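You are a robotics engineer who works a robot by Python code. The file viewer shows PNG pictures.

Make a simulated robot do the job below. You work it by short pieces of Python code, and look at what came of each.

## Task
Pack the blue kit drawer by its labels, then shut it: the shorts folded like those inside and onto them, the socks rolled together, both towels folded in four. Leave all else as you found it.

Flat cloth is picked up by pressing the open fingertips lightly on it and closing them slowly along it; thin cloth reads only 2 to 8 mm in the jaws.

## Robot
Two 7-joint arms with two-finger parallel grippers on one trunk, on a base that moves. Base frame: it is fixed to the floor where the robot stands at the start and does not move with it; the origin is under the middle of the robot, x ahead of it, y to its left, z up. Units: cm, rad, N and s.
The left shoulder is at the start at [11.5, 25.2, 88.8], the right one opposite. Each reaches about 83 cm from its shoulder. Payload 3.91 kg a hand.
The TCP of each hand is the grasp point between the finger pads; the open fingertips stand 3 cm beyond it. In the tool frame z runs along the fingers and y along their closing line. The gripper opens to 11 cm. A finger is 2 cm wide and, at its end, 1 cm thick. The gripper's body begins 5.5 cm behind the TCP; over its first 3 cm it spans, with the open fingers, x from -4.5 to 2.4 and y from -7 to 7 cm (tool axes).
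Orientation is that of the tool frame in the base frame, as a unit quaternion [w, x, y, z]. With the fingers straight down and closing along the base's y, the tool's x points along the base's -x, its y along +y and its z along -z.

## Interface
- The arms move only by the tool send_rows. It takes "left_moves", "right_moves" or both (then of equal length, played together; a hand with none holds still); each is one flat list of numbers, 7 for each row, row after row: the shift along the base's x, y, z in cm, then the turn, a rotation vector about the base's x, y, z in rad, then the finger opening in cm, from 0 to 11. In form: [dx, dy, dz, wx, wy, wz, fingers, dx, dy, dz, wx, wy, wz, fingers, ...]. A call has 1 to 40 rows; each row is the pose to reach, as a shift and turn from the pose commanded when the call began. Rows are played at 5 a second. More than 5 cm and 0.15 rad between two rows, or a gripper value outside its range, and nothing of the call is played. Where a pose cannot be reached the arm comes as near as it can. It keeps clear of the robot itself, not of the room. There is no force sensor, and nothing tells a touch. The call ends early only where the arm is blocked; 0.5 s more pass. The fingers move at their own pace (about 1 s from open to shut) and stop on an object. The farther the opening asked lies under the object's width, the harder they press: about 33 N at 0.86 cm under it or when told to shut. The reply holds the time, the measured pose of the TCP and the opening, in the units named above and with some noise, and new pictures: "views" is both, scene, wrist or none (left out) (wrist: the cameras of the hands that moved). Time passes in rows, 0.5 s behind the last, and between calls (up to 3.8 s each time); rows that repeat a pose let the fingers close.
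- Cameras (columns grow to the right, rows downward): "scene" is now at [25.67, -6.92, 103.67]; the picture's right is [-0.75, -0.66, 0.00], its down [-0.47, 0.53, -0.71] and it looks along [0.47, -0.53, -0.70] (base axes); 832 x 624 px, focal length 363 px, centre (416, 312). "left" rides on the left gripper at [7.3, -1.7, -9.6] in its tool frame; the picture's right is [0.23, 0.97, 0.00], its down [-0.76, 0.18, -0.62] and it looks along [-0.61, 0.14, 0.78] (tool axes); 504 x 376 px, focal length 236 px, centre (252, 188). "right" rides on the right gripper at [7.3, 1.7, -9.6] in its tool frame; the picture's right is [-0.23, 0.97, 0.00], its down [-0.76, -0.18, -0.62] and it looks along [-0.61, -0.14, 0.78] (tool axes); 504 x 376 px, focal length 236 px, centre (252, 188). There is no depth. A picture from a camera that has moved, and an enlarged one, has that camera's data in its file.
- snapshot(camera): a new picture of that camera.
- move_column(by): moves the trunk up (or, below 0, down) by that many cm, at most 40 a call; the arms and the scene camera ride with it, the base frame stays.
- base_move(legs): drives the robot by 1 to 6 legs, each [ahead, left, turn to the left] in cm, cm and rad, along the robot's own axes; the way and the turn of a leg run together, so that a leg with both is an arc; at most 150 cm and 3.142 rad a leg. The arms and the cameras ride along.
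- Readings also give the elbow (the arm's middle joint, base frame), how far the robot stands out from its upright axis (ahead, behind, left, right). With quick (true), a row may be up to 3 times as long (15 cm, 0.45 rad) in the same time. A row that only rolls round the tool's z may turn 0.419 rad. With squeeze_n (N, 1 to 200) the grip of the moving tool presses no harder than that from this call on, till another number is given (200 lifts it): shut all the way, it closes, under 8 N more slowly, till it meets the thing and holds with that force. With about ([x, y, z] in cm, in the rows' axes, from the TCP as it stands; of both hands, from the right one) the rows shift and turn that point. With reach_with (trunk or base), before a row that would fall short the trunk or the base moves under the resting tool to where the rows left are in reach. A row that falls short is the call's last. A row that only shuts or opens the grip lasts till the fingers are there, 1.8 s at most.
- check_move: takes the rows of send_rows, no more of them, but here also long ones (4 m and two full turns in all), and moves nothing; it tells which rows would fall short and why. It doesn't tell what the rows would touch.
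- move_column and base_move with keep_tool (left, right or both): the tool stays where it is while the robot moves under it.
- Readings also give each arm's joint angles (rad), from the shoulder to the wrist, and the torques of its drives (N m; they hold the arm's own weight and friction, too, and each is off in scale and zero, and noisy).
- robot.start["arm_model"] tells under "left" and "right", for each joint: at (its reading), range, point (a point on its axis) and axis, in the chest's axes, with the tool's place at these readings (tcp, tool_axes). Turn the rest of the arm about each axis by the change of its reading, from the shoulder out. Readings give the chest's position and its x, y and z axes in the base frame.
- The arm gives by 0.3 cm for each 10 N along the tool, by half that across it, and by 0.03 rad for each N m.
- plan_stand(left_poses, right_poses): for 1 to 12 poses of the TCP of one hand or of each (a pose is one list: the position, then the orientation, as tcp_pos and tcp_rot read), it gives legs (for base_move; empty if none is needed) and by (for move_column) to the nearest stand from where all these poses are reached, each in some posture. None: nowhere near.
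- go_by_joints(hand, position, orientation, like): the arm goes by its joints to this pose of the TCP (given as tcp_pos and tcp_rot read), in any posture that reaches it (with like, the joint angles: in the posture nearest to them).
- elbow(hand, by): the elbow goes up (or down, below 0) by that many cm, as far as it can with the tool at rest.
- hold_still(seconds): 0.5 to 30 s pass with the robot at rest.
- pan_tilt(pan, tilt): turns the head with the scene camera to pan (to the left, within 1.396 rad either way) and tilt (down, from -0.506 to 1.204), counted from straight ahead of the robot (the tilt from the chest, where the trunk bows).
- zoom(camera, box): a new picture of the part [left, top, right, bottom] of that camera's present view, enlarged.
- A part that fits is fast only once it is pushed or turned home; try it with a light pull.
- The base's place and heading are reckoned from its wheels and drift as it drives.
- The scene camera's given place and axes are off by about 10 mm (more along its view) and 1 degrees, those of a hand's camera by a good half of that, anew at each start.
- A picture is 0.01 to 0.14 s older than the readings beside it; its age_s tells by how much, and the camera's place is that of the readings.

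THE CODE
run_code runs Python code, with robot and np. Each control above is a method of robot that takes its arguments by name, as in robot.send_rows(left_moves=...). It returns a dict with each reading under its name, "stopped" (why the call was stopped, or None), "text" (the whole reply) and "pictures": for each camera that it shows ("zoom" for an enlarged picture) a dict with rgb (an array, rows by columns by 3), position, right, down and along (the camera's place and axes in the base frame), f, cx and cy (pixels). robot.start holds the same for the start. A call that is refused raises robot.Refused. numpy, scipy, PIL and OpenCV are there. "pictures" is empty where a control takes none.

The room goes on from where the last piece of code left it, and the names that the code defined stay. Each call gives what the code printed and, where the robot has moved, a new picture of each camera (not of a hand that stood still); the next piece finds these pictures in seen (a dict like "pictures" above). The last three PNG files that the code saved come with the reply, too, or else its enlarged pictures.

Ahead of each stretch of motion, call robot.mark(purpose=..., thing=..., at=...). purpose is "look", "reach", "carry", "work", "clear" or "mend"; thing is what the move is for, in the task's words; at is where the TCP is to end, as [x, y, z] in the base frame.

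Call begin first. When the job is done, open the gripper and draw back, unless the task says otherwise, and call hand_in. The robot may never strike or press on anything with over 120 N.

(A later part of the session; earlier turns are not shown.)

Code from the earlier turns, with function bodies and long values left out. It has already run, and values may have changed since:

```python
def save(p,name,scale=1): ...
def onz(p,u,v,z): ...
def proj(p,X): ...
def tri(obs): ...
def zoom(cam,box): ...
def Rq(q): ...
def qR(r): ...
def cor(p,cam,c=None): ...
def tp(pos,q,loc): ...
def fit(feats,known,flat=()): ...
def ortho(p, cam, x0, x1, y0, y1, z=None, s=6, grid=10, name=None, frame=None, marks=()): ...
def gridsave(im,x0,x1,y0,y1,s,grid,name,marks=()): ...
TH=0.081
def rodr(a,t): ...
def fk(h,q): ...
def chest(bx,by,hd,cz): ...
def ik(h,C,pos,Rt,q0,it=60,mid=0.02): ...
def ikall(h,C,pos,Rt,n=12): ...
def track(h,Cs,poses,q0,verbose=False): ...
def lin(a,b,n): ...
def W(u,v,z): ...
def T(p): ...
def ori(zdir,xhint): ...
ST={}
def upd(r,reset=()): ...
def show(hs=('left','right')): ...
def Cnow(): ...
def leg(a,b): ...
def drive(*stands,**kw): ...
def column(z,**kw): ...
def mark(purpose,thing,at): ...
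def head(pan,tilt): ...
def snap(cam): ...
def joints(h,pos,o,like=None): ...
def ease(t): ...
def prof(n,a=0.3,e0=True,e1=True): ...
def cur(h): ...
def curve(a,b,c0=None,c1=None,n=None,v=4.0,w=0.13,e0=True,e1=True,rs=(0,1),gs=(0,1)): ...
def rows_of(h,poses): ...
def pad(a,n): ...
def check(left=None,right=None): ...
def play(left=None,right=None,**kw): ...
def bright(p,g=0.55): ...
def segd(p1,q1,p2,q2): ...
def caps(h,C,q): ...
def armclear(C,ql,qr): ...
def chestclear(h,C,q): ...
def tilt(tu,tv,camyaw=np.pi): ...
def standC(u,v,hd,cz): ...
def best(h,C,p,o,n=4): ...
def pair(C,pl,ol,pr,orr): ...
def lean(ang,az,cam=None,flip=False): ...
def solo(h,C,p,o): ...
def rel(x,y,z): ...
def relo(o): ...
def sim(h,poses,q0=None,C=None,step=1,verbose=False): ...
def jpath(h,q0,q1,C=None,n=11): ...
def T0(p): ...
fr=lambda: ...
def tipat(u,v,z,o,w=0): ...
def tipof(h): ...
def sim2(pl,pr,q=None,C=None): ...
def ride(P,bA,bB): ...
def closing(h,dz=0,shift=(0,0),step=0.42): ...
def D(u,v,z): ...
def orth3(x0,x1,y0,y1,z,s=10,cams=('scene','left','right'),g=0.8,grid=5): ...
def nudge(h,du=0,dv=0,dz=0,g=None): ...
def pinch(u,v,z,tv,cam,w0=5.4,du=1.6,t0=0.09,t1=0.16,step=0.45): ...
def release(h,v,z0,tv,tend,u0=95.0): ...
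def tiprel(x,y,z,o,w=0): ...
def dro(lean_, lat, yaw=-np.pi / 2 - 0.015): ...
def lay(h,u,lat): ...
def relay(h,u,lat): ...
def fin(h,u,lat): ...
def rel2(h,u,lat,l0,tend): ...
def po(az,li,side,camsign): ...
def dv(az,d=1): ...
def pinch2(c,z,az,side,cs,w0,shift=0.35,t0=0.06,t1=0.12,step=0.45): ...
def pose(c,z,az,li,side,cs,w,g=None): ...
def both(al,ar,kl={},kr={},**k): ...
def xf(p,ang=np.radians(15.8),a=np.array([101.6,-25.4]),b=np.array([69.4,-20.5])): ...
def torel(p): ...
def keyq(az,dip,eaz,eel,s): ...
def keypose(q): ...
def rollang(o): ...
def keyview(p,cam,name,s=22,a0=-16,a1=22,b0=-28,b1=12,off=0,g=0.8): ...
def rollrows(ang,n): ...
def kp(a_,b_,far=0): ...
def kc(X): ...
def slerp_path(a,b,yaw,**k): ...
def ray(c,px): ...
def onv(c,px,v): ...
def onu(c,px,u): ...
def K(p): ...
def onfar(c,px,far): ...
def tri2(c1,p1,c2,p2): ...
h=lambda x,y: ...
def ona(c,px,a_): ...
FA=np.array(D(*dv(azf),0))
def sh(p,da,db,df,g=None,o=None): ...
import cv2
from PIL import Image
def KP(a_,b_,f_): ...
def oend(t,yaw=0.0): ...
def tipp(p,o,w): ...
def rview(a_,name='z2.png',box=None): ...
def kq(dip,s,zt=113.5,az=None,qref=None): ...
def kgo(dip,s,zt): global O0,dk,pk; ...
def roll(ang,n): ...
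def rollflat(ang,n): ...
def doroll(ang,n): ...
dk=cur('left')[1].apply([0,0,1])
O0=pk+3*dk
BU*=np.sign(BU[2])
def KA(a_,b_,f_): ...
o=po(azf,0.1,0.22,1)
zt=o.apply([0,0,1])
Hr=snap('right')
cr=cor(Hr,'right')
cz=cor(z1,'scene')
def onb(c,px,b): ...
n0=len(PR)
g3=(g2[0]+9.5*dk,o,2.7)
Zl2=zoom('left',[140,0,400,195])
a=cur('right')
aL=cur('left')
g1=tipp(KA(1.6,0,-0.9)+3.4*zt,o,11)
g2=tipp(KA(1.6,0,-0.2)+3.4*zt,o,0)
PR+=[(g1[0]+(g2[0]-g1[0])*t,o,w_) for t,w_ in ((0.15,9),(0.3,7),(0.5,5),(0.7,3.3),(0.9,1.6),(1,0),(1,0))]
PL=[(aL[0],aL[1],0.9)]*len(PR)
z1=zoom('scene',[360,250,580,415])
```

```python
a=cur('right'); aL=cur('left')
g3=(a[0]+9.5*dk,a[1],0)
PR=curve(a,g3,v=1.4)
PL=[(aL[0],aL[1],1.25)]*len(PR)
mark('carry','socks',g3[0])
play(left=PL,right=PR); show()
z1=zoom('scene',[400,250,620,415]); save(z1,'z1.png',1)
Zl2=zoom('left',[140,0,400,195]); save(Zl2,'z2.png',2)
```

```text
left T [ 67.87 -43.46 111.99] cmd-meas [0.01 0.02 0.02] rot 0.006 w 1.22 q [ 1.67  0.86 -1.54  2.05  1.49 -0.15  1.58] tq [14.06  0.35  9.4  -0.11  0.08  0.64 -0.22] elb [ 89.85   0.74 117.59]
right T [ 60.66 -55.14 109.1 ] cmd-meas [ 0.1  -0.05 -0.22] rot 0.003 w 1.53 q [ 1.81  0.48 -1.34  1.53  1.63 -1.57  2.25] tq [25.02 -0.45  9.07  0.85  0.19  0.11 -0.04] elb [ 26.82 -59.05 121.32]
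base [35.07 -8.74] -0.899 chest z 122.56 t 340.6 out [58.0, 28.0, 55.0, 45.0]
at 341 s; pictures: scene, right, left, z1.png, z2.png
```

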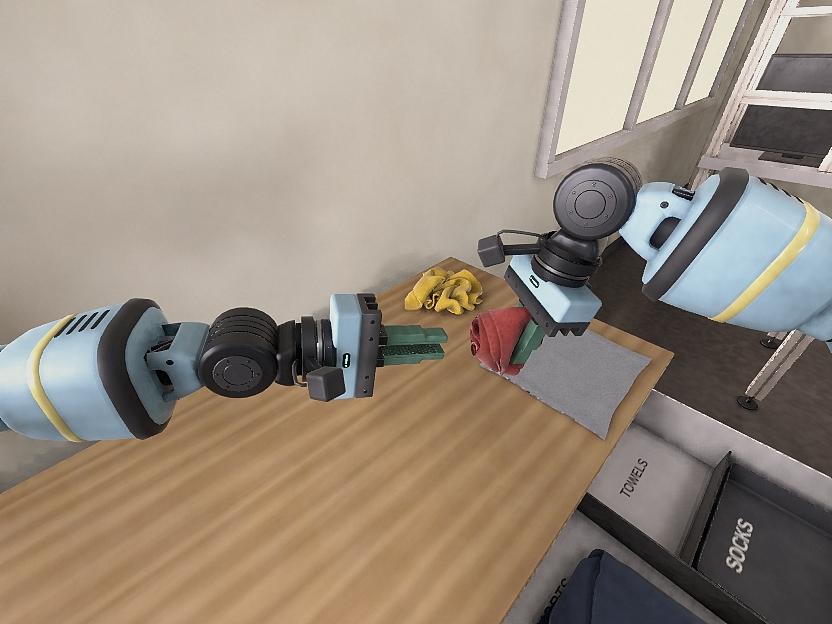

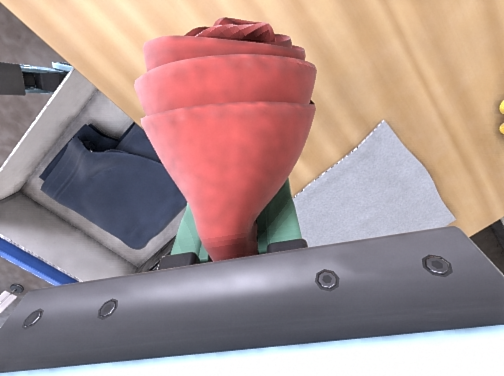

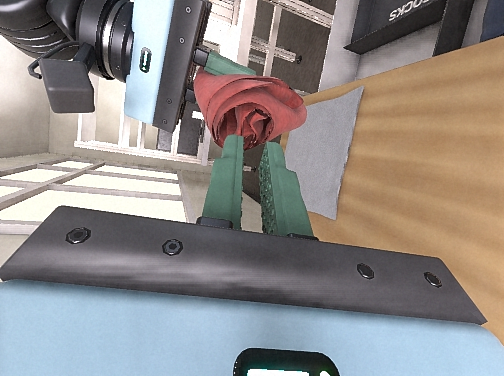

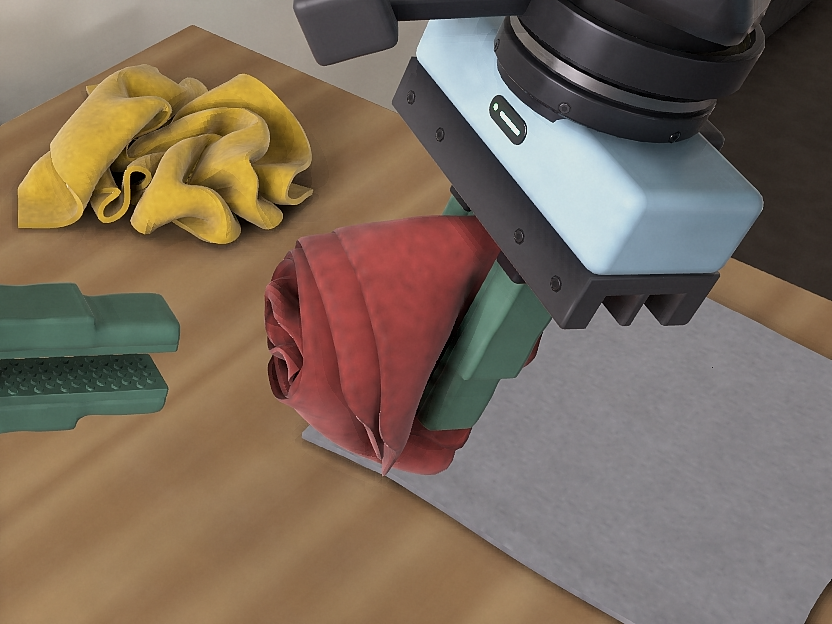

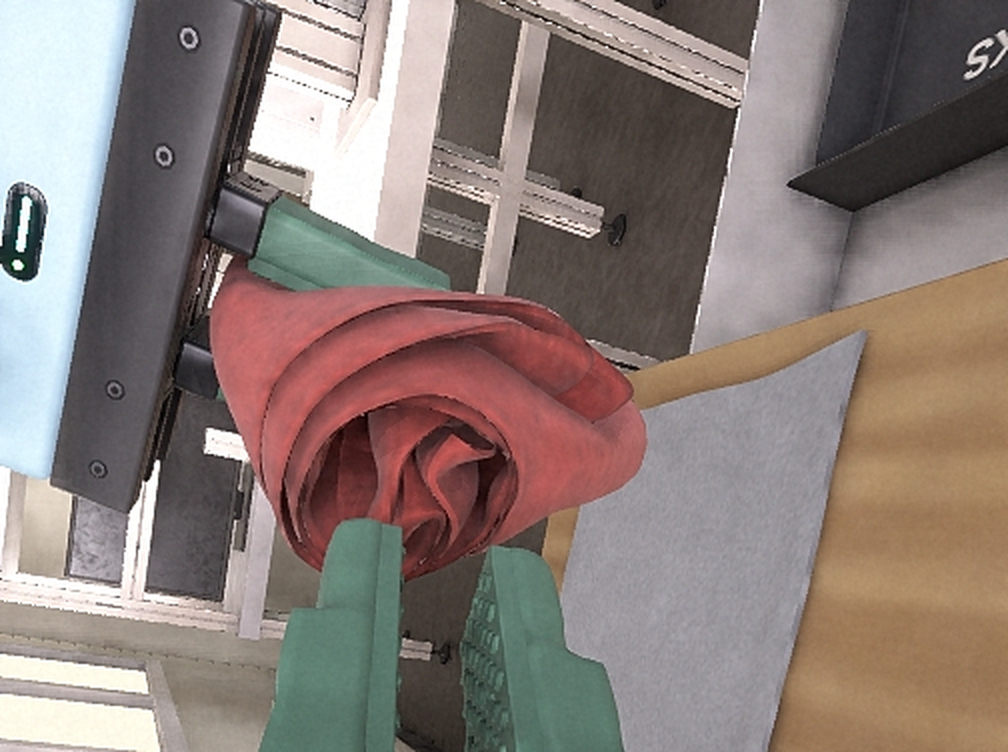

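```python
mark('carry','socks',W(19,-83.5,67))
column(112.5)
head(-0.55,0.95)
show()
C=Cnow(); a=cur('right')
o=po(0.0,0.3,-0.2,1)
gS=tipp(W(19,-83.5,64.2),o,0)
preS=(gS[0]+np.array([0,0,12.]),o,0)
PR=curve(a,preS,D(-16,-8,0),D(3,2,14),v=3.6,rs=(0,0.9))
sim('right',PR+curve(preS,gS,v=2))
for p_ in PR[::2]: print(T(p_[0]).round(1),end=' ')
# left hand: fingers down, ready in front of the chest
aL=cur('left'); print(); print(aL[1].as_matrix().T.round(2))
for cy in (-2.4,-1.6,-0.8,0,0.8,2.4,3.14):
    oL=ori([0,0,-1],list(D(*dv(-0.899+cy),0)))
    gL=(rel(42,20,104),oL,5)
    print(cy,round((aL[1].inv()*oL).magnitude(),2),end=' '); sim('left',curve(aL,gL))
```

```text
STOPPED: the arm was blocked; the commanded pose is now the measured one
| stopped: the arm was blocked; the commanded pose is now the measured one
left T [ 67.98 -43.46 101.94] cmd-meas [ 0.01 -0.01  0.05] rot 0.002 w 1.22 q [ 1.31  0.74 -0.83  2.18  1.3  -0.61  1.55] tq [12.28  2.84  8.23  1.6   0.21  0.68 -0.15] elb [88.03 -0.73 94.39]
right T [ 60.69 -55.12  99.01] cmd-meas [-0.03 -0.02  0.06] rot 0.003 w 1.51 q [ 1.73  0.41 -0.89  1.69  1.38 -1.89  2.34] tq [23.63  0.25  7.77  2.21  0.13  0.18 -0.06] elb [ 30.25 -60.14 102.11]
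base [35.07 -8.74] -0.899 chest z 111.94 t 344.4 out [58.0, 30.0, 54.0, 44.0]
right err 0.00 margin 0.37 chest 20.0 end [ 1.15  1.25 -1.17  1.18  1.73 -0.69  0.41]
[ 59.7 -55.6  99.1] [ 56.6 -57.3  99. ] [ 52.2 -59.8  98.6] [ 46.5 -63.3  97.7] [ 40.7 -67.1  96.4] [ 35.1 -70.9  94.5] [ 29.7 -74.7  92.1] [ 24.6 -78.3  88.7] [ 20.9 -81.   84.9] [ 18.9 -82.4  81.4] [ 18.1 -82.9  79. ] 
[[-0.9   0.42  0.09]
 [ 0.    0.21 -0.98]
 [-0.43 -0.88 -0.19]]
-2.4 1.42 left err 0.00 margin 0.26 chest 12.0 end [ 2.44  0.83 -1.61  2.08  1.89 -1.65  2.07]
-1.6 1.74 left err 0.00 margin 0.16 chest 11.2 end [ 2.55  0.82 -1.74  2.08  1.93 -1.58  2.85]
-0.8 2.26 left err 20.14 margin 0.00 chest 8.3 end [ 2.97  0.47 -2.57  2.12  2.45 -0.98  3.  ]
0 2.86 left err 51.15 margin 0.00 chest 2.7 end [ 1.63 -0.4   0.37  2.13 -1.94 -2.01  1.91]
0.8 2.81 left err 0.00 margin 0.35 chest 14.6 end [ 2.43  0.83 -1.6   2.08  1.89 -1.66 -1.01]
2.4 1.71 left err 0.00 margin 0.34 chest 13.9 end [ 2.43  0.83 -1.59  2.08  1.89 -1.66  0.59]
3.14 1.42 left err 0.00 margin 0.32 chest 10.9 end [ 2.43  0.83 -1.59  2.08  1.89 -1.66  1.33]
at 344 s; pictures: scene, right, left
```

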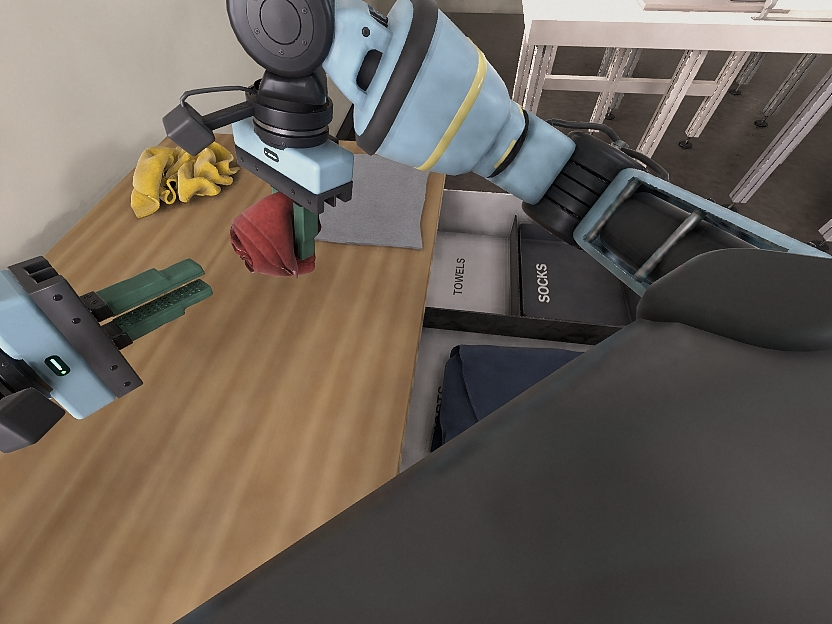

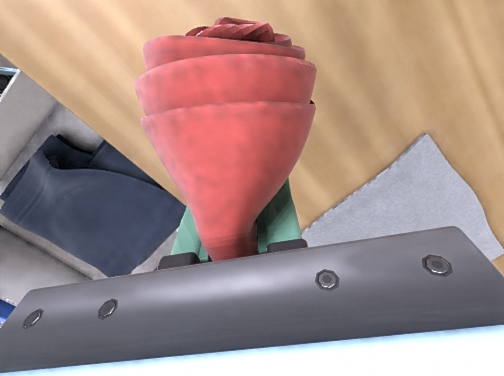

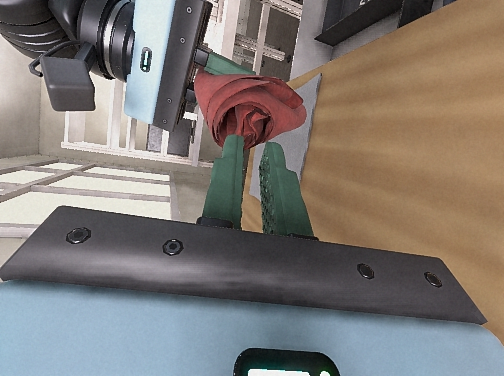

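```python
a=cur('right'); aL=cur('left')
o=po(0.0,0.3,-0.2,1)
gS0=tipp(W(20.5,-83.5,65.2),o,0); gS=tipp(W(18.8,-83.5,63.7),o,0)
preS=(gS0[0]+np.array([0,0,11.]),o,0)
PR=curve(a,preS,D(-16,-8,0),D(2,1.5,14),v=3.6,rs=(0,0.9),e1=False)+curve(preS,gS0,v=2.4,e0=False)+curve(gS0,gS,n=3)
oL=ori([0,0,-1],list(D(*dv(-0.899+1.6),0)))
gL=(rel(42,22,104),oL,5)
PL=curve(aL,gL,D(3,5,5),D(0,0,0),n=len(PR)-4)
sim2(PL,PR); r_=check(left=PL,right=PR); print(len(PR),r_)
if 'every row' in r_:
    mark('carry','socks',gS[0])
    play(left=PL,right=PR); show()
    z1=zoom('scene',[490,215,660,343]); save(z1,'z1.png',1)
```

```text
left err 0.00 margin 0.33 chest 13.8 end [ 2.43  0.89 -1.6   2.09  1.88 -1.67 -0.25]
right err 0.00 margin 0.37 chest 20.0 end [ 1.12  1.24 -1.15  1.17  1.74 -0.69  0.4 ]
  arms clear 6.6 rows 27
27 every row is in reach
left T [ 78.44 -27.96 103.95] cmd-meas [-0.01  0.04  0.05] rot 0.003 w 4.93 q [ 2.23  0.87 -1.35  2.08  1.82 -1.81 -0.21] tq [12.54 -1.91  7.18 -3.43  0.13 -0.39 -0.18] elb [ 92.19  -1.46 114.88]
right T [ 17.94 -82.95  66.49] cmd-meas [-0.02  0.04  0.02] rot 0.006 w 1.51 q [ 1.15  1.25 -1.18  1.16  1.75 -0.69  0.39] tq [11.95 16.38  6.75  0.45  0.12  0.05 -0.22] elb [  1.39 -55.7  100.9 ]
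base [35.07 -8.74] -0.899 chest z 111.82 t 350.1 out [51.0, 30.0, 56.0, 68.0]
at 350 s; pictures: scene, right, left, z1.png
```

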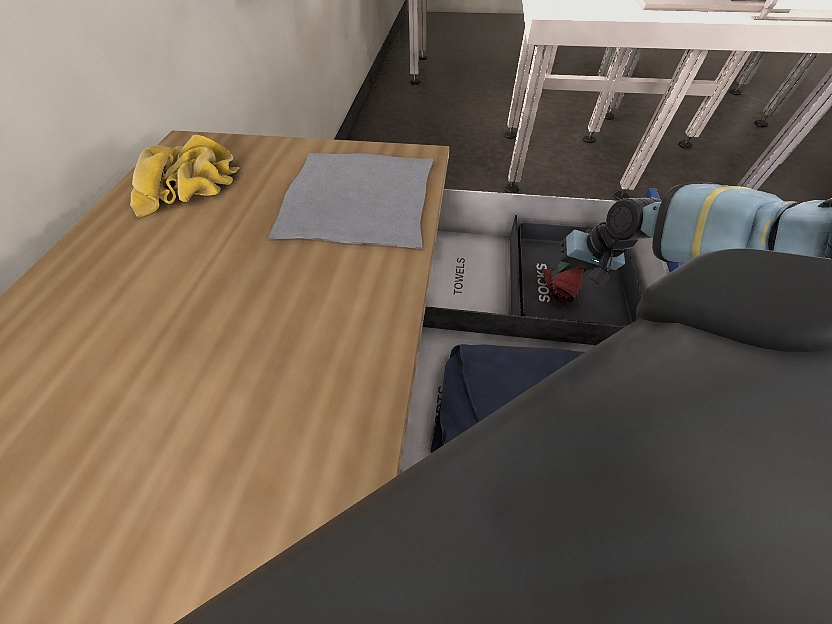

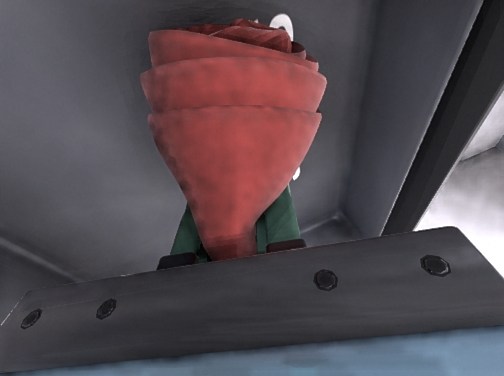

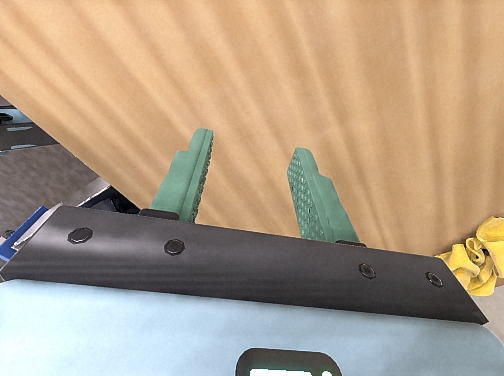

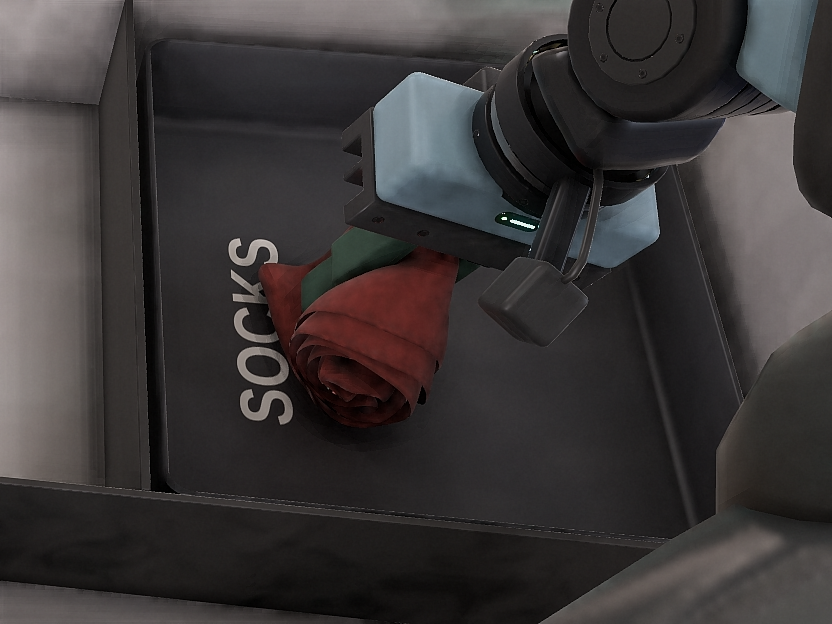

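```python
a=cur('right')
P=[(a[0],a[1],w_) for w_ in (2.2,3.2,4.4,5.8,7.2,8.6)]
b=(a[0]+np.array(D(0,-5.2,0.6)),a[1],8.6)
P+=curve(P[-1],b,v=1.8,e1=False)
u_=pose((19,-84),86,0,0.15,0.0,1,6)
P+=curve(b,u_,D(0,-1.5,6),D(0,-2,-8),v=3.5,e0=False,gs=(0.5,1))
print(len(P),check(right=P))
mark('clear','socks',u_[0])
play(right=P); show(('right',))
z1=zoom('scene',[505,235,625,325]); save(z1,'z1.png',1)
```

```text
18 every row is in reach
right T [ 18.53 -84.03  89.48] cmd-meas [0.02 0.04 0.01] rot 0.002 w 5.98 q [ 1.63  1.35 -1.09  1.3   1.59 -1.5   0.59] tq [14.35  8.96  8.44  0.92  0.22  0.04 -0.1 ] elb [  0.8  -56.93 108.01]
base [35.07 -8.74] -0.899 chest z 111.9 t 355.5 out [54.0, 30.0, 56.0, 68.0]
at 355 s; pictures: scene, right, z1.png
```

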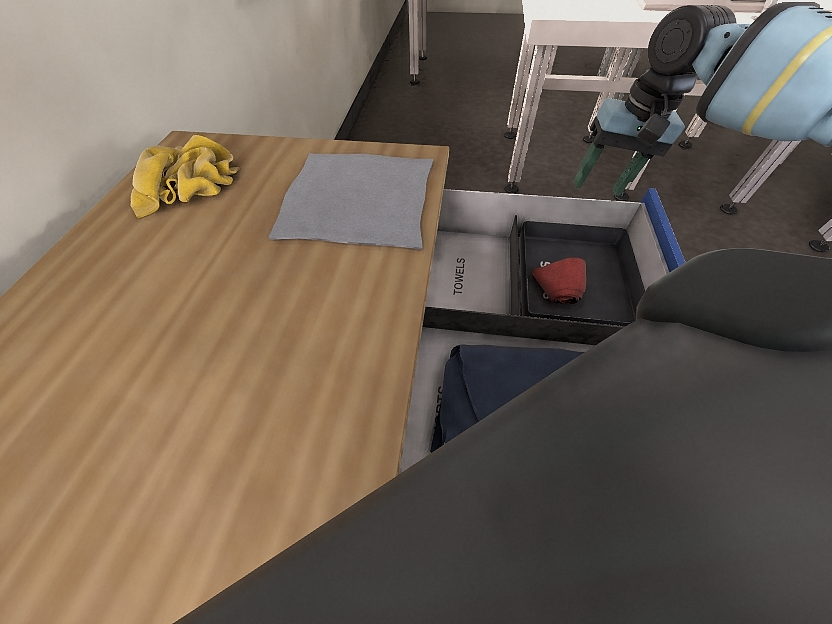

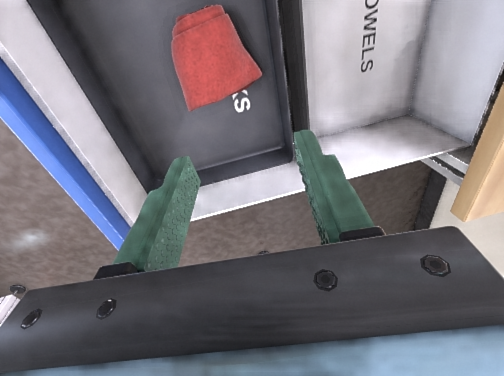

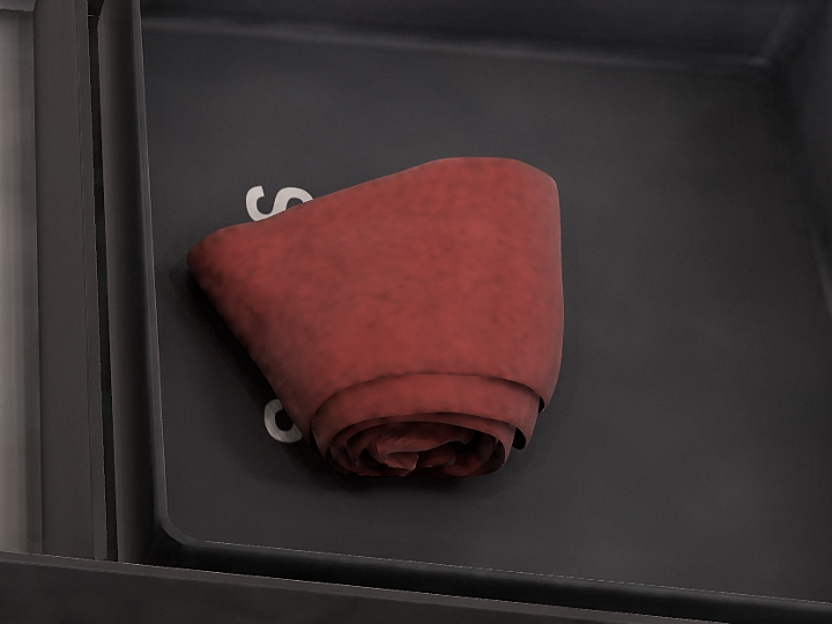

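```python
C=Cnow(); a=cur('right')
oR=ori([0,0,-1],list(D(*dv(-0.899-1.57),0)))
gR=(rel(42,-20,104),oR,5)
PR=slerp_path(a,gR,2*np.pi-0.899-1.57-np.pi/2,c0=D(0,0,8),c1=D(0,0,0))
sim('right',PR); r_=check(right=PR); print(len(PR),r_, T(gR[0]))
if 'every row' in r_:
    mark('clear','socks',gR[0])
    play(right=PR)
    mark('look','way to the towels',gR[0])
    head(-1.25,0.6); show()
    S19=snap('scene')
    ortho(S19,'scene',-140,130,-260,40,0,3,20,'o1.png',frame=fr())
```

```text
right err 0.00 margin 0.26 chest 13.4 end [ 2.43  0.85 -1.59  2.09  1.89 -1.67 -0.41]
15 every row is in reach [ 45.55 -54.06 104.  ]
Traceback (most recent call last):
  File "code144", line 8, in <module>
    play(right=PR)
    ~~~~^^^^^^^^^^
  File "code15", line 44, in play
    r=upd(robot.send_rows(**{h+'_moves':rows_of(h,p[i:i+40]) for h,p in d.items()},**kw))
          ~~~~~~~~~~~~~~~^^^^^^^^^^^^^^^^^^^^^^^^^^^^^^^^^^^^^^^^^^^^^^^^^^^^^^^^^^^^^^^
Refused: row 4 steps farther than a row can; nothing moved
at 355 s; pictures: scene
```

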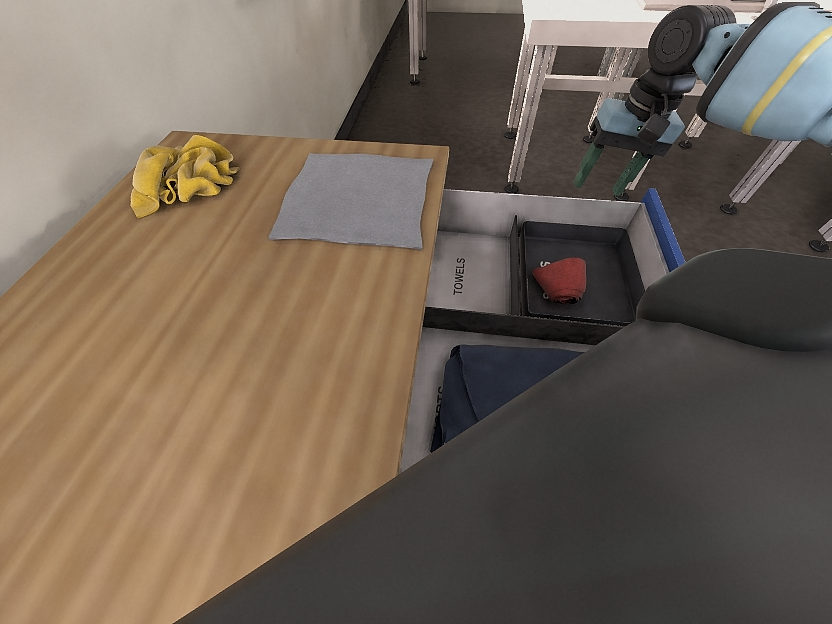

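```python
PR=curve(a,gR,D(0,0,8),D(0,0,0),w=0.135)
sim('right',PR); r_=check(right=PR); print(len(PR),r_, T(gR[0]))
if 'every row' in r_:
    mark('clear','socks',gR[0])
    play(right=PR)
    mark('look','way to the towels',gR[0])
    head(-1.25,0.6); show()
    S19=snap('scene')
    ortho(S19,'scene',-140,130,-260,40,0,3,20,'o1.png',frame=fr())
```

```text
right err 0.00 margin 0.30 chest 13.4 end [ 2.43  0.85 -1.59  2.09  1.89 -1.67 -0.41]
23 every row is in reach [ 45.55 -54.06 104.  ]
STOPPED: stopped in row 23 (left hand): the arm was blocked; the commanded pose is now the measured one
FELL SHORT / STOPPED
left T [ 78.41 -27.94 103.91] cmd-meas [0.02 0.02 0.09] rot 0.003 w 4.93 q [ 2.23  0.87 -1.35  2.09  1.83 -1.81 -0.21] tq [13.06 -1.31  7.94 -2.84  0.13 -0.31 -0.22] elb [ 92.17  -1.46 114.81]
right T [ 44.72 -54.94 103.6 ] cmd-meas [0. 0. 0.] rot 0.0 w 5.08 q [ 2.23  0.88 -1.36  2.09  1.82 -1.8  -0.34] tq [17.58 -0.4   8.   -0.56  0.02 -0.04  0.01] elb [ 15.78 -62.56 114.91]
base [35.07 -8.75] -0.899 chest z 111.65 t 360.3 out [48.0, 30.0, 56.0, 56.0]
Traceback (most recent call last):
  File "code145", line 5, in <module>
    play(right=PR)
    ~~~~^^^^^^^^^^
  File "code15", line 50, in play
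    show(); raise RuntimeError('short')
            ^^^^^^^^^^^^^^^^^^^^^^^^^^^
RuntimeError: short
at 360 s; pictures: scene, right
```

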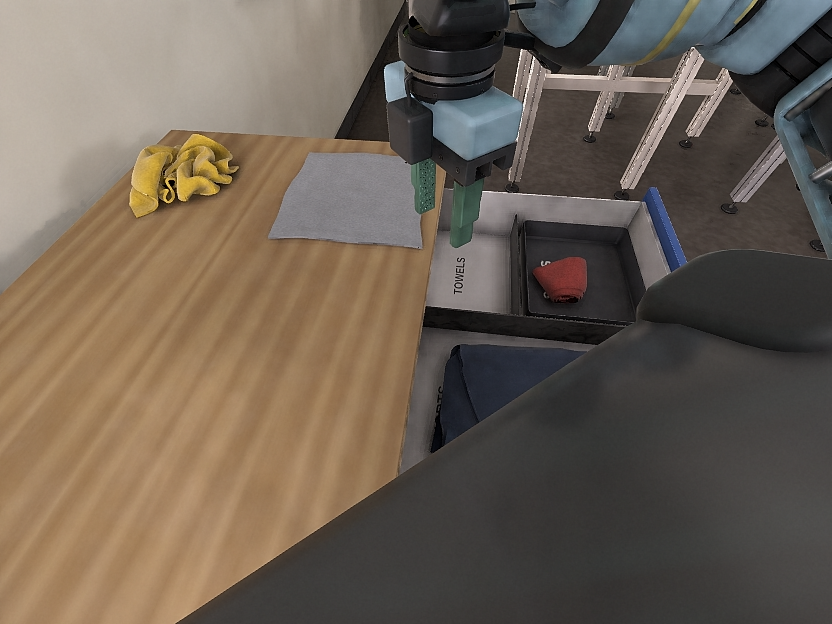

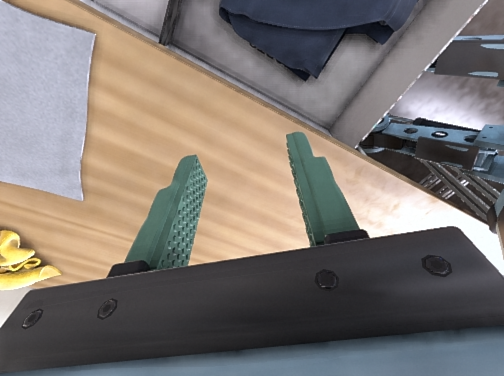

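```python
print(ST['text'][:1500])
Z=zoom('right',[330,40,504,240]); b_=bright(Z,0.7); b_=b_['rgb'] if isinstance(b_,dict) else b_
Image.fromarray(cv2.resize(b_,None,fx=2,fy=2,interpolation=cv2.INTER_CUBIC)).save('z2.png')
Z=snap('left'); save(Z,'z1.png',2)
```

```text
time_s: 360.3
left_tcp_pos: [80.41, -21.5, 103.91]
left_tcp_rot: [-0.001, 0.908, 0.419, 0.0]
left_gripper_width: 4.93
left_joint angles: [2.229, 0.874, -1.347, 2.086, 1.826, -1.815, -0.211]
left_joint torques: [13.06, -1.31, 7.94, -2.84, 0.13, -0.31, -0.22]
left_elbow: [91.99, 6.0, 114.81]
right_tcp_pos: [49.02, -51.14, 103.6]
right_tcp_rot: [0.002, -0.377, 0.926, 0.001]
right_gripper_width: 5.08
right_joint angles: [2.234, 0.876, -1.361, 2.089, 1.824, -1.799, -0.335]
right_joint torques: [17.58, -0.4, 8.0, -0.56, 0.02, -0.04, 0.01]
right_elbow: [20.79, -61.08, 114.91]
right joints allow a turn about the tool's z of: [3.316, -2.618]
trunk travel left (down, up): [-37.2, 14.2]
robot x, y, heading: [35.66, -5.88, -0.818]
stands out: [48.0, 30.0, 56.0, 56.0]
chest position: [39.28, -9.45, 111.65]
chest axes: [[0.5989, -0.6343, -0.4889], [0.7273, 0.6864, 0.0004], [0.3353, -0.3558, 0.8724]]
head pan, tilt: [-0.548, 0.949]
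stopped in row 23 (left hand): the arm was blocked; the commanded pose is now the measured one
at 360 s; pictures: z2.png, z1.png
```

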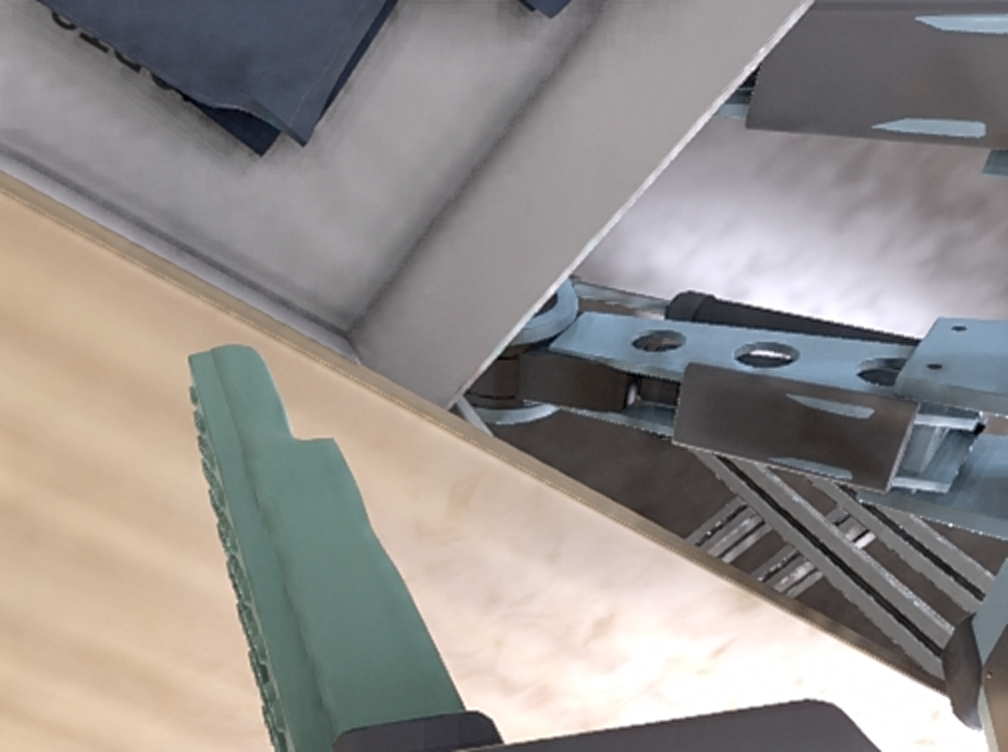

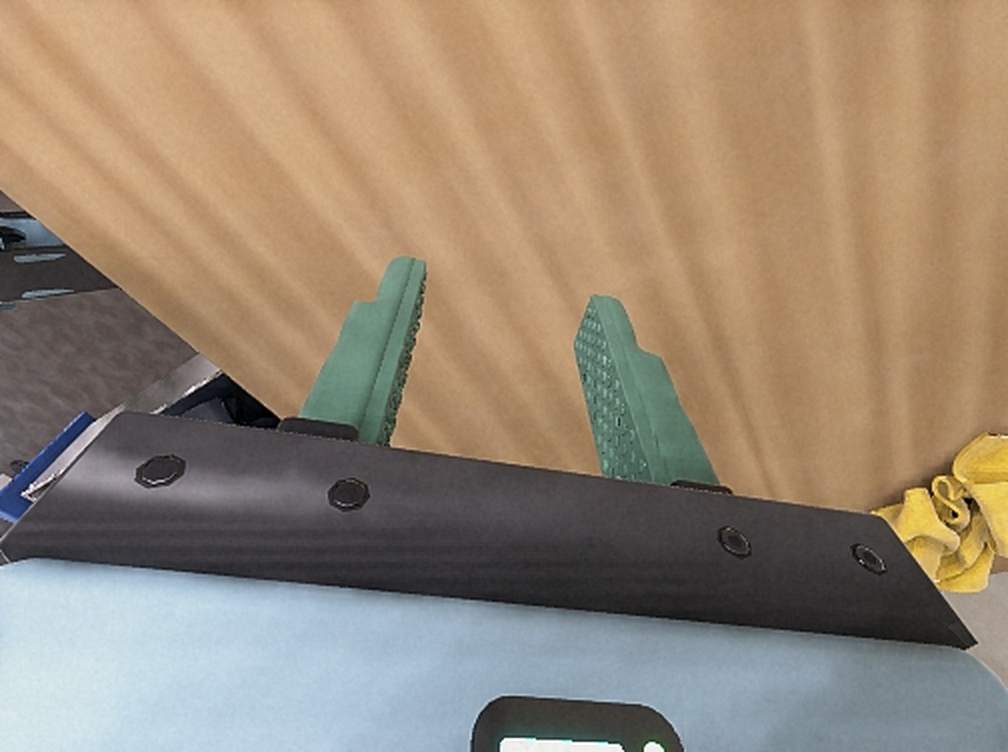

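```python
mark('mend','trunk at the table edge',cur('right')[0]+np.array([0,0,7.]))
column(119)
mark('look','way to the towels',cur('right')[0])
head(-1.25,0.6); show()
S19=snap('scene')
ortho(S19,'scene',-140,130,-260,40,0,3,20,'o1.png',frame=fr())
```

```text
left T [ 78.45 -27.92 111.21] cmd-meas [ 0.05 -0.04 -0.09] rot 0.003 w 4.93 q [ 1.81  0.78 -1.04  2.02  1.68 -2.01 -0.23] tq [14.36  0.52  7.82 -1.49  0.09 -0.37 -0.21] elb [ 90.67  -2.84 116.88]
right T [ 44.32 -55.4  110.92] cmd-meas [ 0.    0.01 -0.15] rot 0.003 w 5.08 q [ 1.79  0.79 -1.02  2.02  1.67 -2.01 -0.34] tq [19.55  1.18  7.74  0.39  0.05 -0.05 -0.06] elb [ 17.09 -61.37 116.51]
base [35.07 -8.74] -0.899 chest z 119.51 t 363.2 out [48.0, 28.0, 54.0, 54.0]
at 363 s; pictures: scene, right, left, o1.png
```

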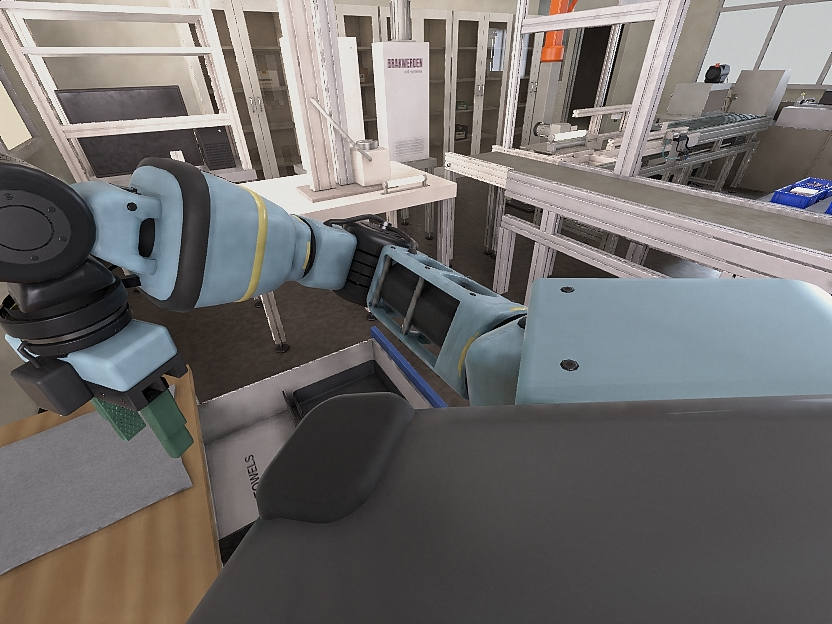

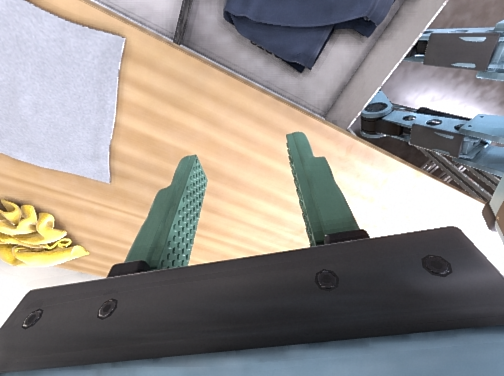

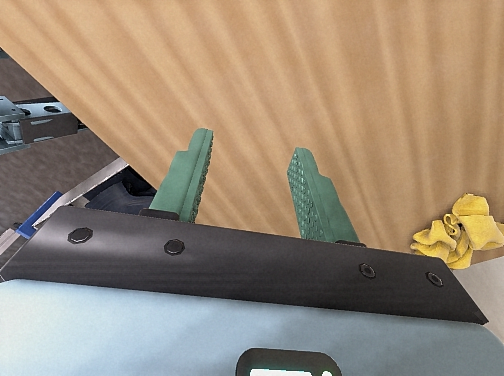

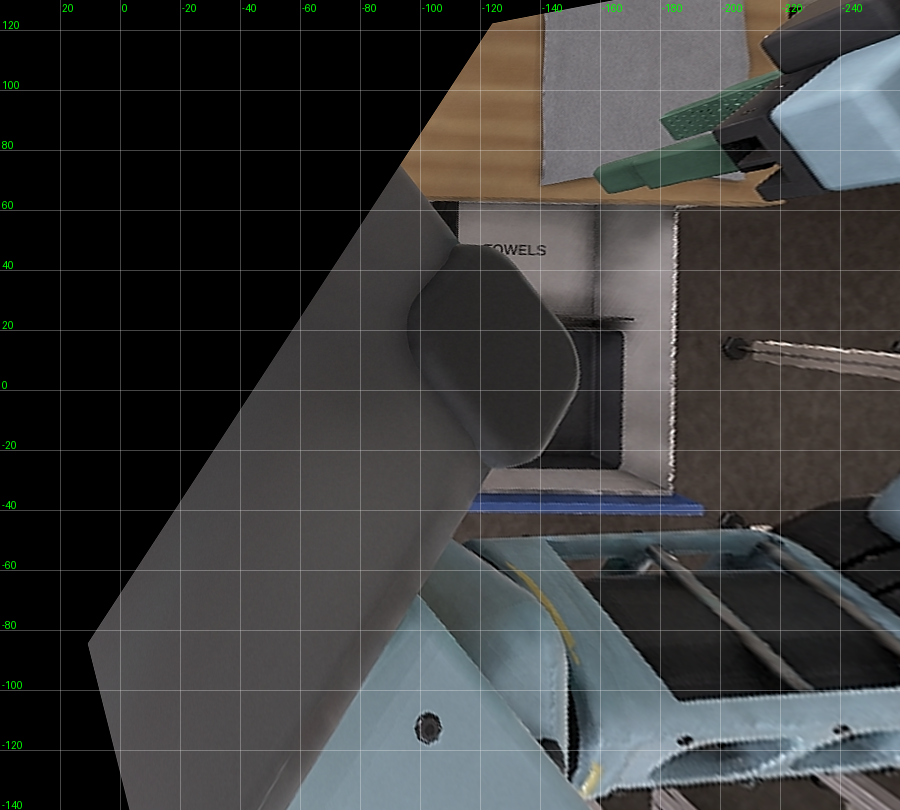

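```python
c19=cor(S19,'scene')
def onzT(c,px,z):
    o_,d=ray(c,px); t=(z-o_[2])/d[2]; return T(o_+t*d).round(0)
for nm,px,zs in [('conv end',(447,158),(70,80,90)),('conv mid',(640,208),(70,80,90)),('conv right',(830,255),(70,80,90)),('white corner',(456,183),(75,80,85)),('white left',(300,212),(75,80,85)),('foot',(282,347),(0,)),('foot2',(372,313),(0,)),('conv leg',(497,290),(0,))]:
    print(nm,[onzT(c19,px,z).tolist() for z in zs])
z1=zoom('scene',[420,130,832,330]); save(z1,'z1.png',1)
for nm in ('S1','S2','S5','S10','S11','S12'):
    p_=globals()[nm]; print(nm,T(p_['position']).round(0),np.arctan2(*T(p_['along'])[1::-1]).round(2))
```

```text
conv end [[-164.0, -285.0, 70.0], [-134.0, -246.0, 80.0], [-105.0, -207.0, 90.0]]
conv mid [[-172.0, -122.0, 70.0], [-141.0, -107.0, 80.0], [-110.0, -92.0, 90.0]]
conv right [[-178.0, -46.0, 70.0], [-146.0, -43.0, 80.0], [-114.0, -39.0, 90.0]]
white corner [[-111.0, -205.0, 75.0], [-99.0, -191.0, 80.0], [-87.0, -176.0, 85.0]]
white left [[-13.0, -210.0, 75.0], [-9.0, -195.0, 80.0], [-6.0, -180.0, 85.0]]
foot [[14.0, -207.0, 0.0]]
foot2 [[-47.0, -208.0, 0.0]]
conv leg [[-135.0, -183.0, 0.0]]
S1 [ 30.  -2. 107.] -0.08
S2 [ 28.   5. 107.] 0.67
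S5 [ 11. -32. 124.] -1.34
S10 [ 57.   4. 123.] 0.25
S11 [ 58.  18. 123.] 0.44
S12 [ 21. -20. 133.] -1.63
at 363 s; pictures: z1.png
```

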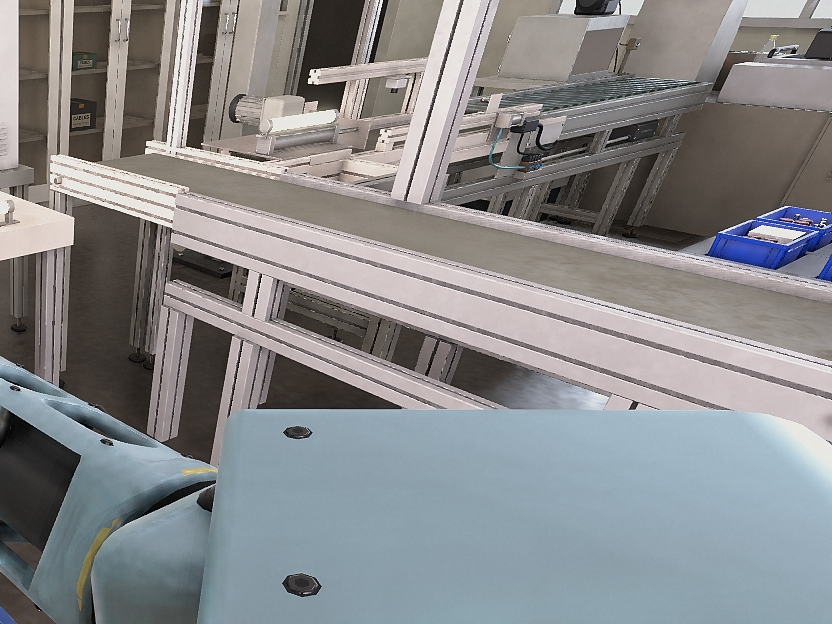

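```python
mark('reach','towels',W(60,-95,111))
head(0,0.9)
drive((-38,-10,-0.55),(-38,-116,0.7),(55,-138,1.5))
show()
S20=snap('scene')
```

```text
STOPPED: stopped in leg 3: the robot was blocked (the scanner: something stands in the base's way); the commanded pose is now the measured one
left T [ 33.68 -89.33 111.24] cmd-meas [0. 0. 0.] rot 0.0 w 4.93 q [ 1.81  0.78 -1.04  2.02  1.68 -2.01 -0.23] tq [14.3   0.48  7.98 -1.77  0.09 -0.35 -0.22] elb [   8.29 -100.7   116.91]
right T [ 77.5  -90.15 110.9 ] cmd-meas [0. 0. 0.] rot 0.0 w 5.08 q [ 1.79  0.79 -1.02  2.02  1.67 -2.01 -0.34] tq [19.43  1.08  7.68  0.36  0.04 -0.04 -0.06] elb [ 102.21 -103.01  116.5 ]
base [  54.7 -132.2] 1.548 chest z 119.47 t 391.9 out [48.0, 28.0, 54.0, 54.0]
at 392 s; pictures: scene, right, left
```

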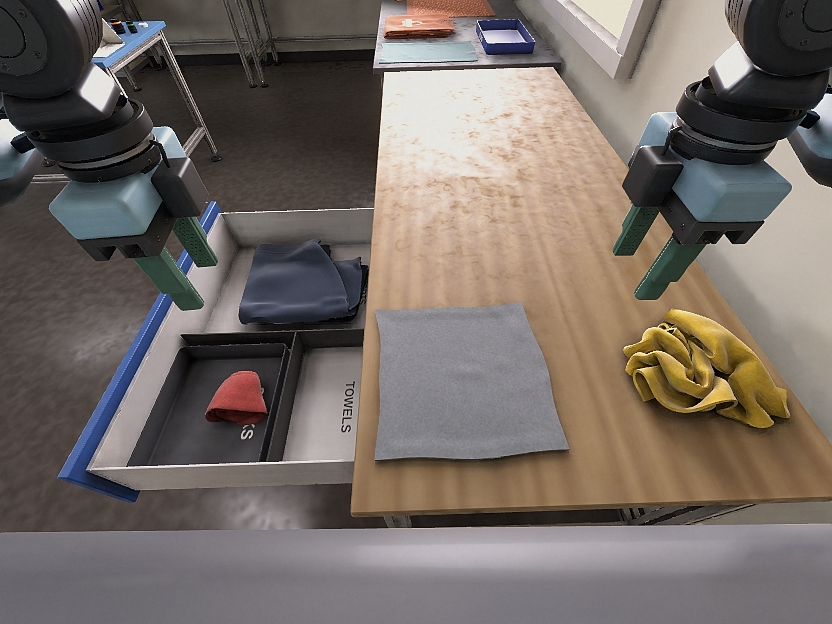

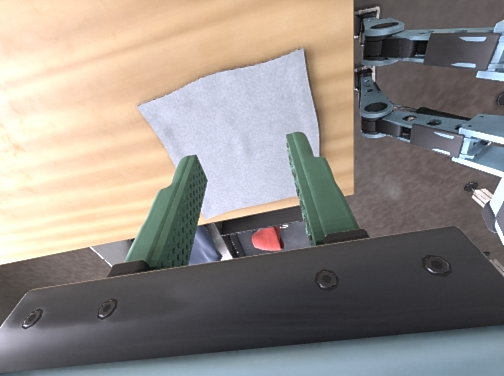

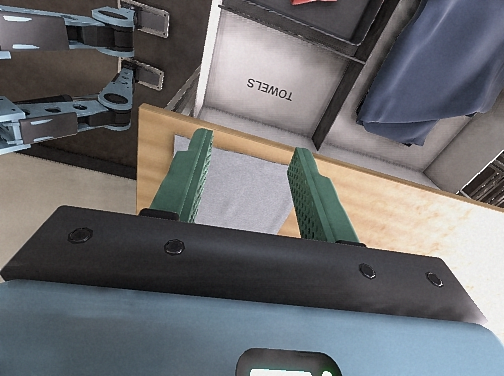

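```python
S20=snap('scene'); Hr=snap('right'); Hl=snap('left')
ortho(S20,'scene',40,125,-112,-55,80.2,11,5,'o1.png',frame=fr())
ortho(Hr,'right',40,100,-112,-55,80.2,11,5,'o2.png',frame=fr())
z1=zoom('scene',[605,285,805,435]); save(z1,'z1.png',1)
```

```text
at 392 s; pictures: o1.png, o2.png, z1.png
```

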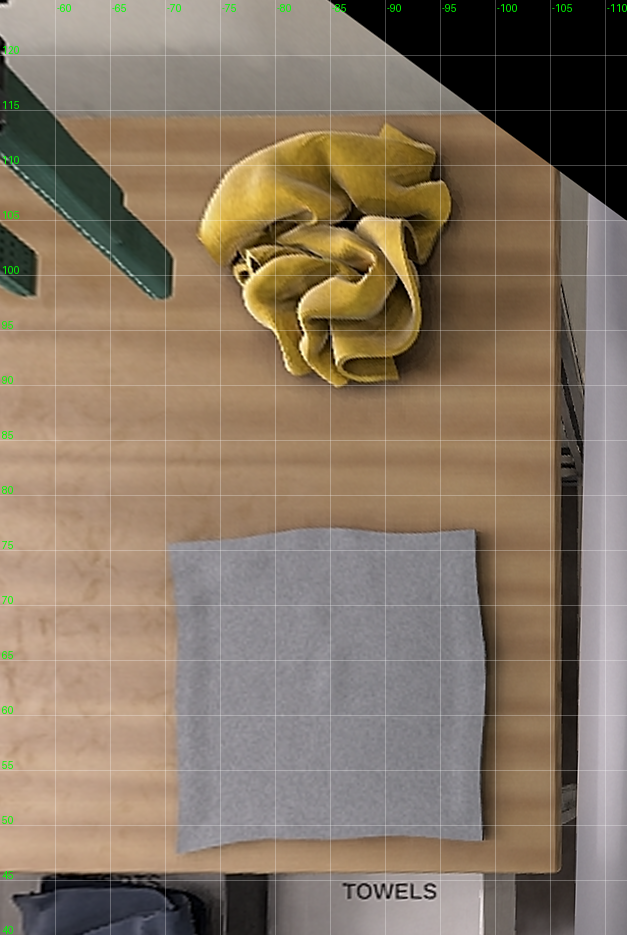

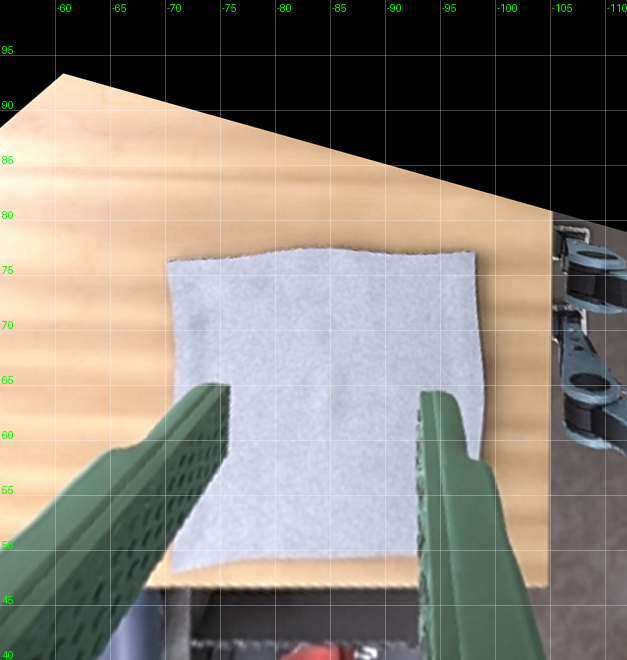

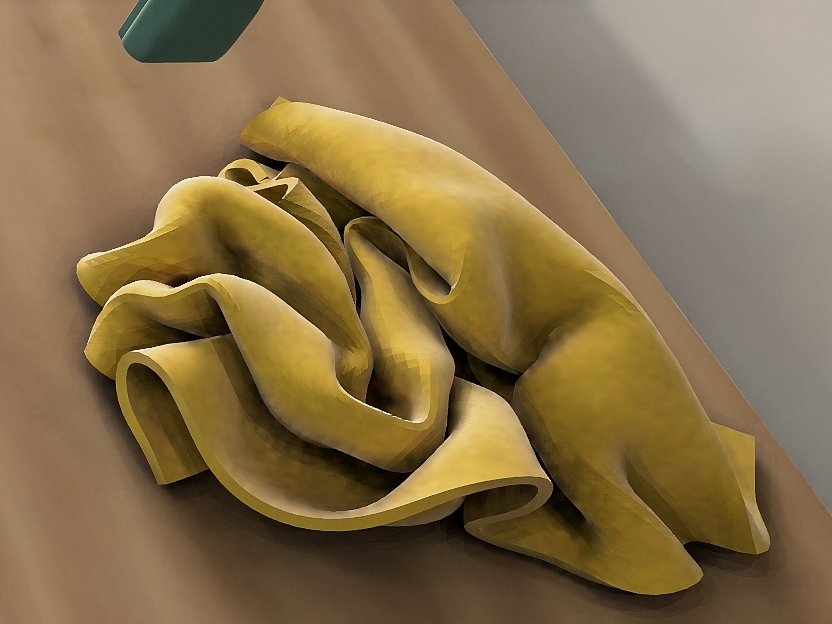

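```python
show()
Hl=snap('left'); S20=snap('scene')
ortho(Hl,'left',15,60,-108,-55,61.0,11,5,'o1.png',frame=fr())
ortho(S20,'scene',15,60,-108,-55,61.0,11,5,'o2.png',frame=fr())
bx=T(np.r_[ST['robot x, y, heading'][:2],0])[:2]; bh=ST['robot x, y, heading'][2]-TH
for cz_ in (119,112,106):
    Cc=standC(bx[0],bx[1],bh,cz_)
    print('--',cz_)
    for h_,u_,cs in (('left',51.8,-1),('right',72.7,1)):
        q0=np.array(ST[h_+'_joint angles'])
        A=pose((u_,-72),80,-np.pi/2,0.06,0,cs,4.2); B=pose((u_,-96),81,-np.pi/2,0.5,0,cs,0)
        a=cur(h_); a=(a[0]+np.array([0,0,cz_-119.5]),a[1],a[2])
        sim(h_,curve(a,A),q0=q0,C=Cc); sim(h_,curve(a,A)+curve(A,B,D(0,-5,14),D(0,5,14)),q0=q0,C=Cc)
```

```text
left T [ 33.68 -89.33 111.24] cmd-meas [0. 0. 0.] rot 0.0 w 4.93 q [ 1.81  0.78 -1.04  2.02  1.68 -2.01 -0.23] tq [14.3   0.48  7.98 -1.77  0.09 -0.35 -0.22] elb [   8.29 -100.7   116.91]
right T [ 77.5  -90.15 110.9 ] cmd-meas [0. 0. 0.] rot 0.0 w 5.08 q [ 1.79  0.79 -1.02  2.02  1.67 -2.01 -0.34] tq [19.43  1.08  7.68  0.36  0.04 -0.04 -0.06] elb [ 102.21 -103.01  116.5 ]
base [  54.7 -132.2] 1.548 chest z 119.47 t 391.9 out [48.0, 28.0, 54.0, 54.0]
-- 119
left err 0.00 margin 0.29 chest 17.5 end [ 1.66 -0.02 -1.57  0.67  1.43 -1.4  -0.85]
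left err 0.00 margin 0.29 chest 17.5 end [ 1.65  0.29 -1.72  1.54  1.78 -1.48 -0.32]
right err 0.00 margin 0.29 chest 18.3 end [ 1.67  0.3  -1.59  0.93  1.46 -1.39 -0.95]
right err 0.00 margin 0.29 chest 18.3 end [ 1.68  0.62 -1.76  1.71  1.75 -1.51 -0.53]
-- 112
left err 0.00 margin 0.28 chest 15.6 end [ 1.9   0.1  -1.65  0.97  1.56 -1.46 -0.68]
left err 0.00 margin 0.28 chest 15.6 end [ 1.88  0.33 -1.71  1.71  1.9  -1.5  -0.21]
right err 0.00 margin 0.28 chest 16.2 end [ 1.91  0.4  -1.65  1.16  1.56 -1.45 -0.83]
right err 0.00 margin 0.28 chest 16.2 end [ 1.93  0.68 -1.77  1.87  1.88 -1.55 -0.44]
-- 106
left err 0.00 margin 0.26 chest 13.8 end [ 2.1   0.16 -1.67  1.11  1.67 -1.52 -0.6 ]
left err 0.00 margin 0.26 chest 13.8 end [ 2.07  0.36 -1.67  1.81  2.01 -1.53 -0.13]
right err 0.00 margin 0.27 chest 14.4 end [ 2.11  0.46 -1.68  1.29  1.65 -1.51 -0.76]
right err 0.00 margin 0.27 chest 14.4 end [ 2.14  0.72 -1.75  1.97  2.   -1.59 -0.37]
at 392 s; pictures: o1.png, o2.png
```

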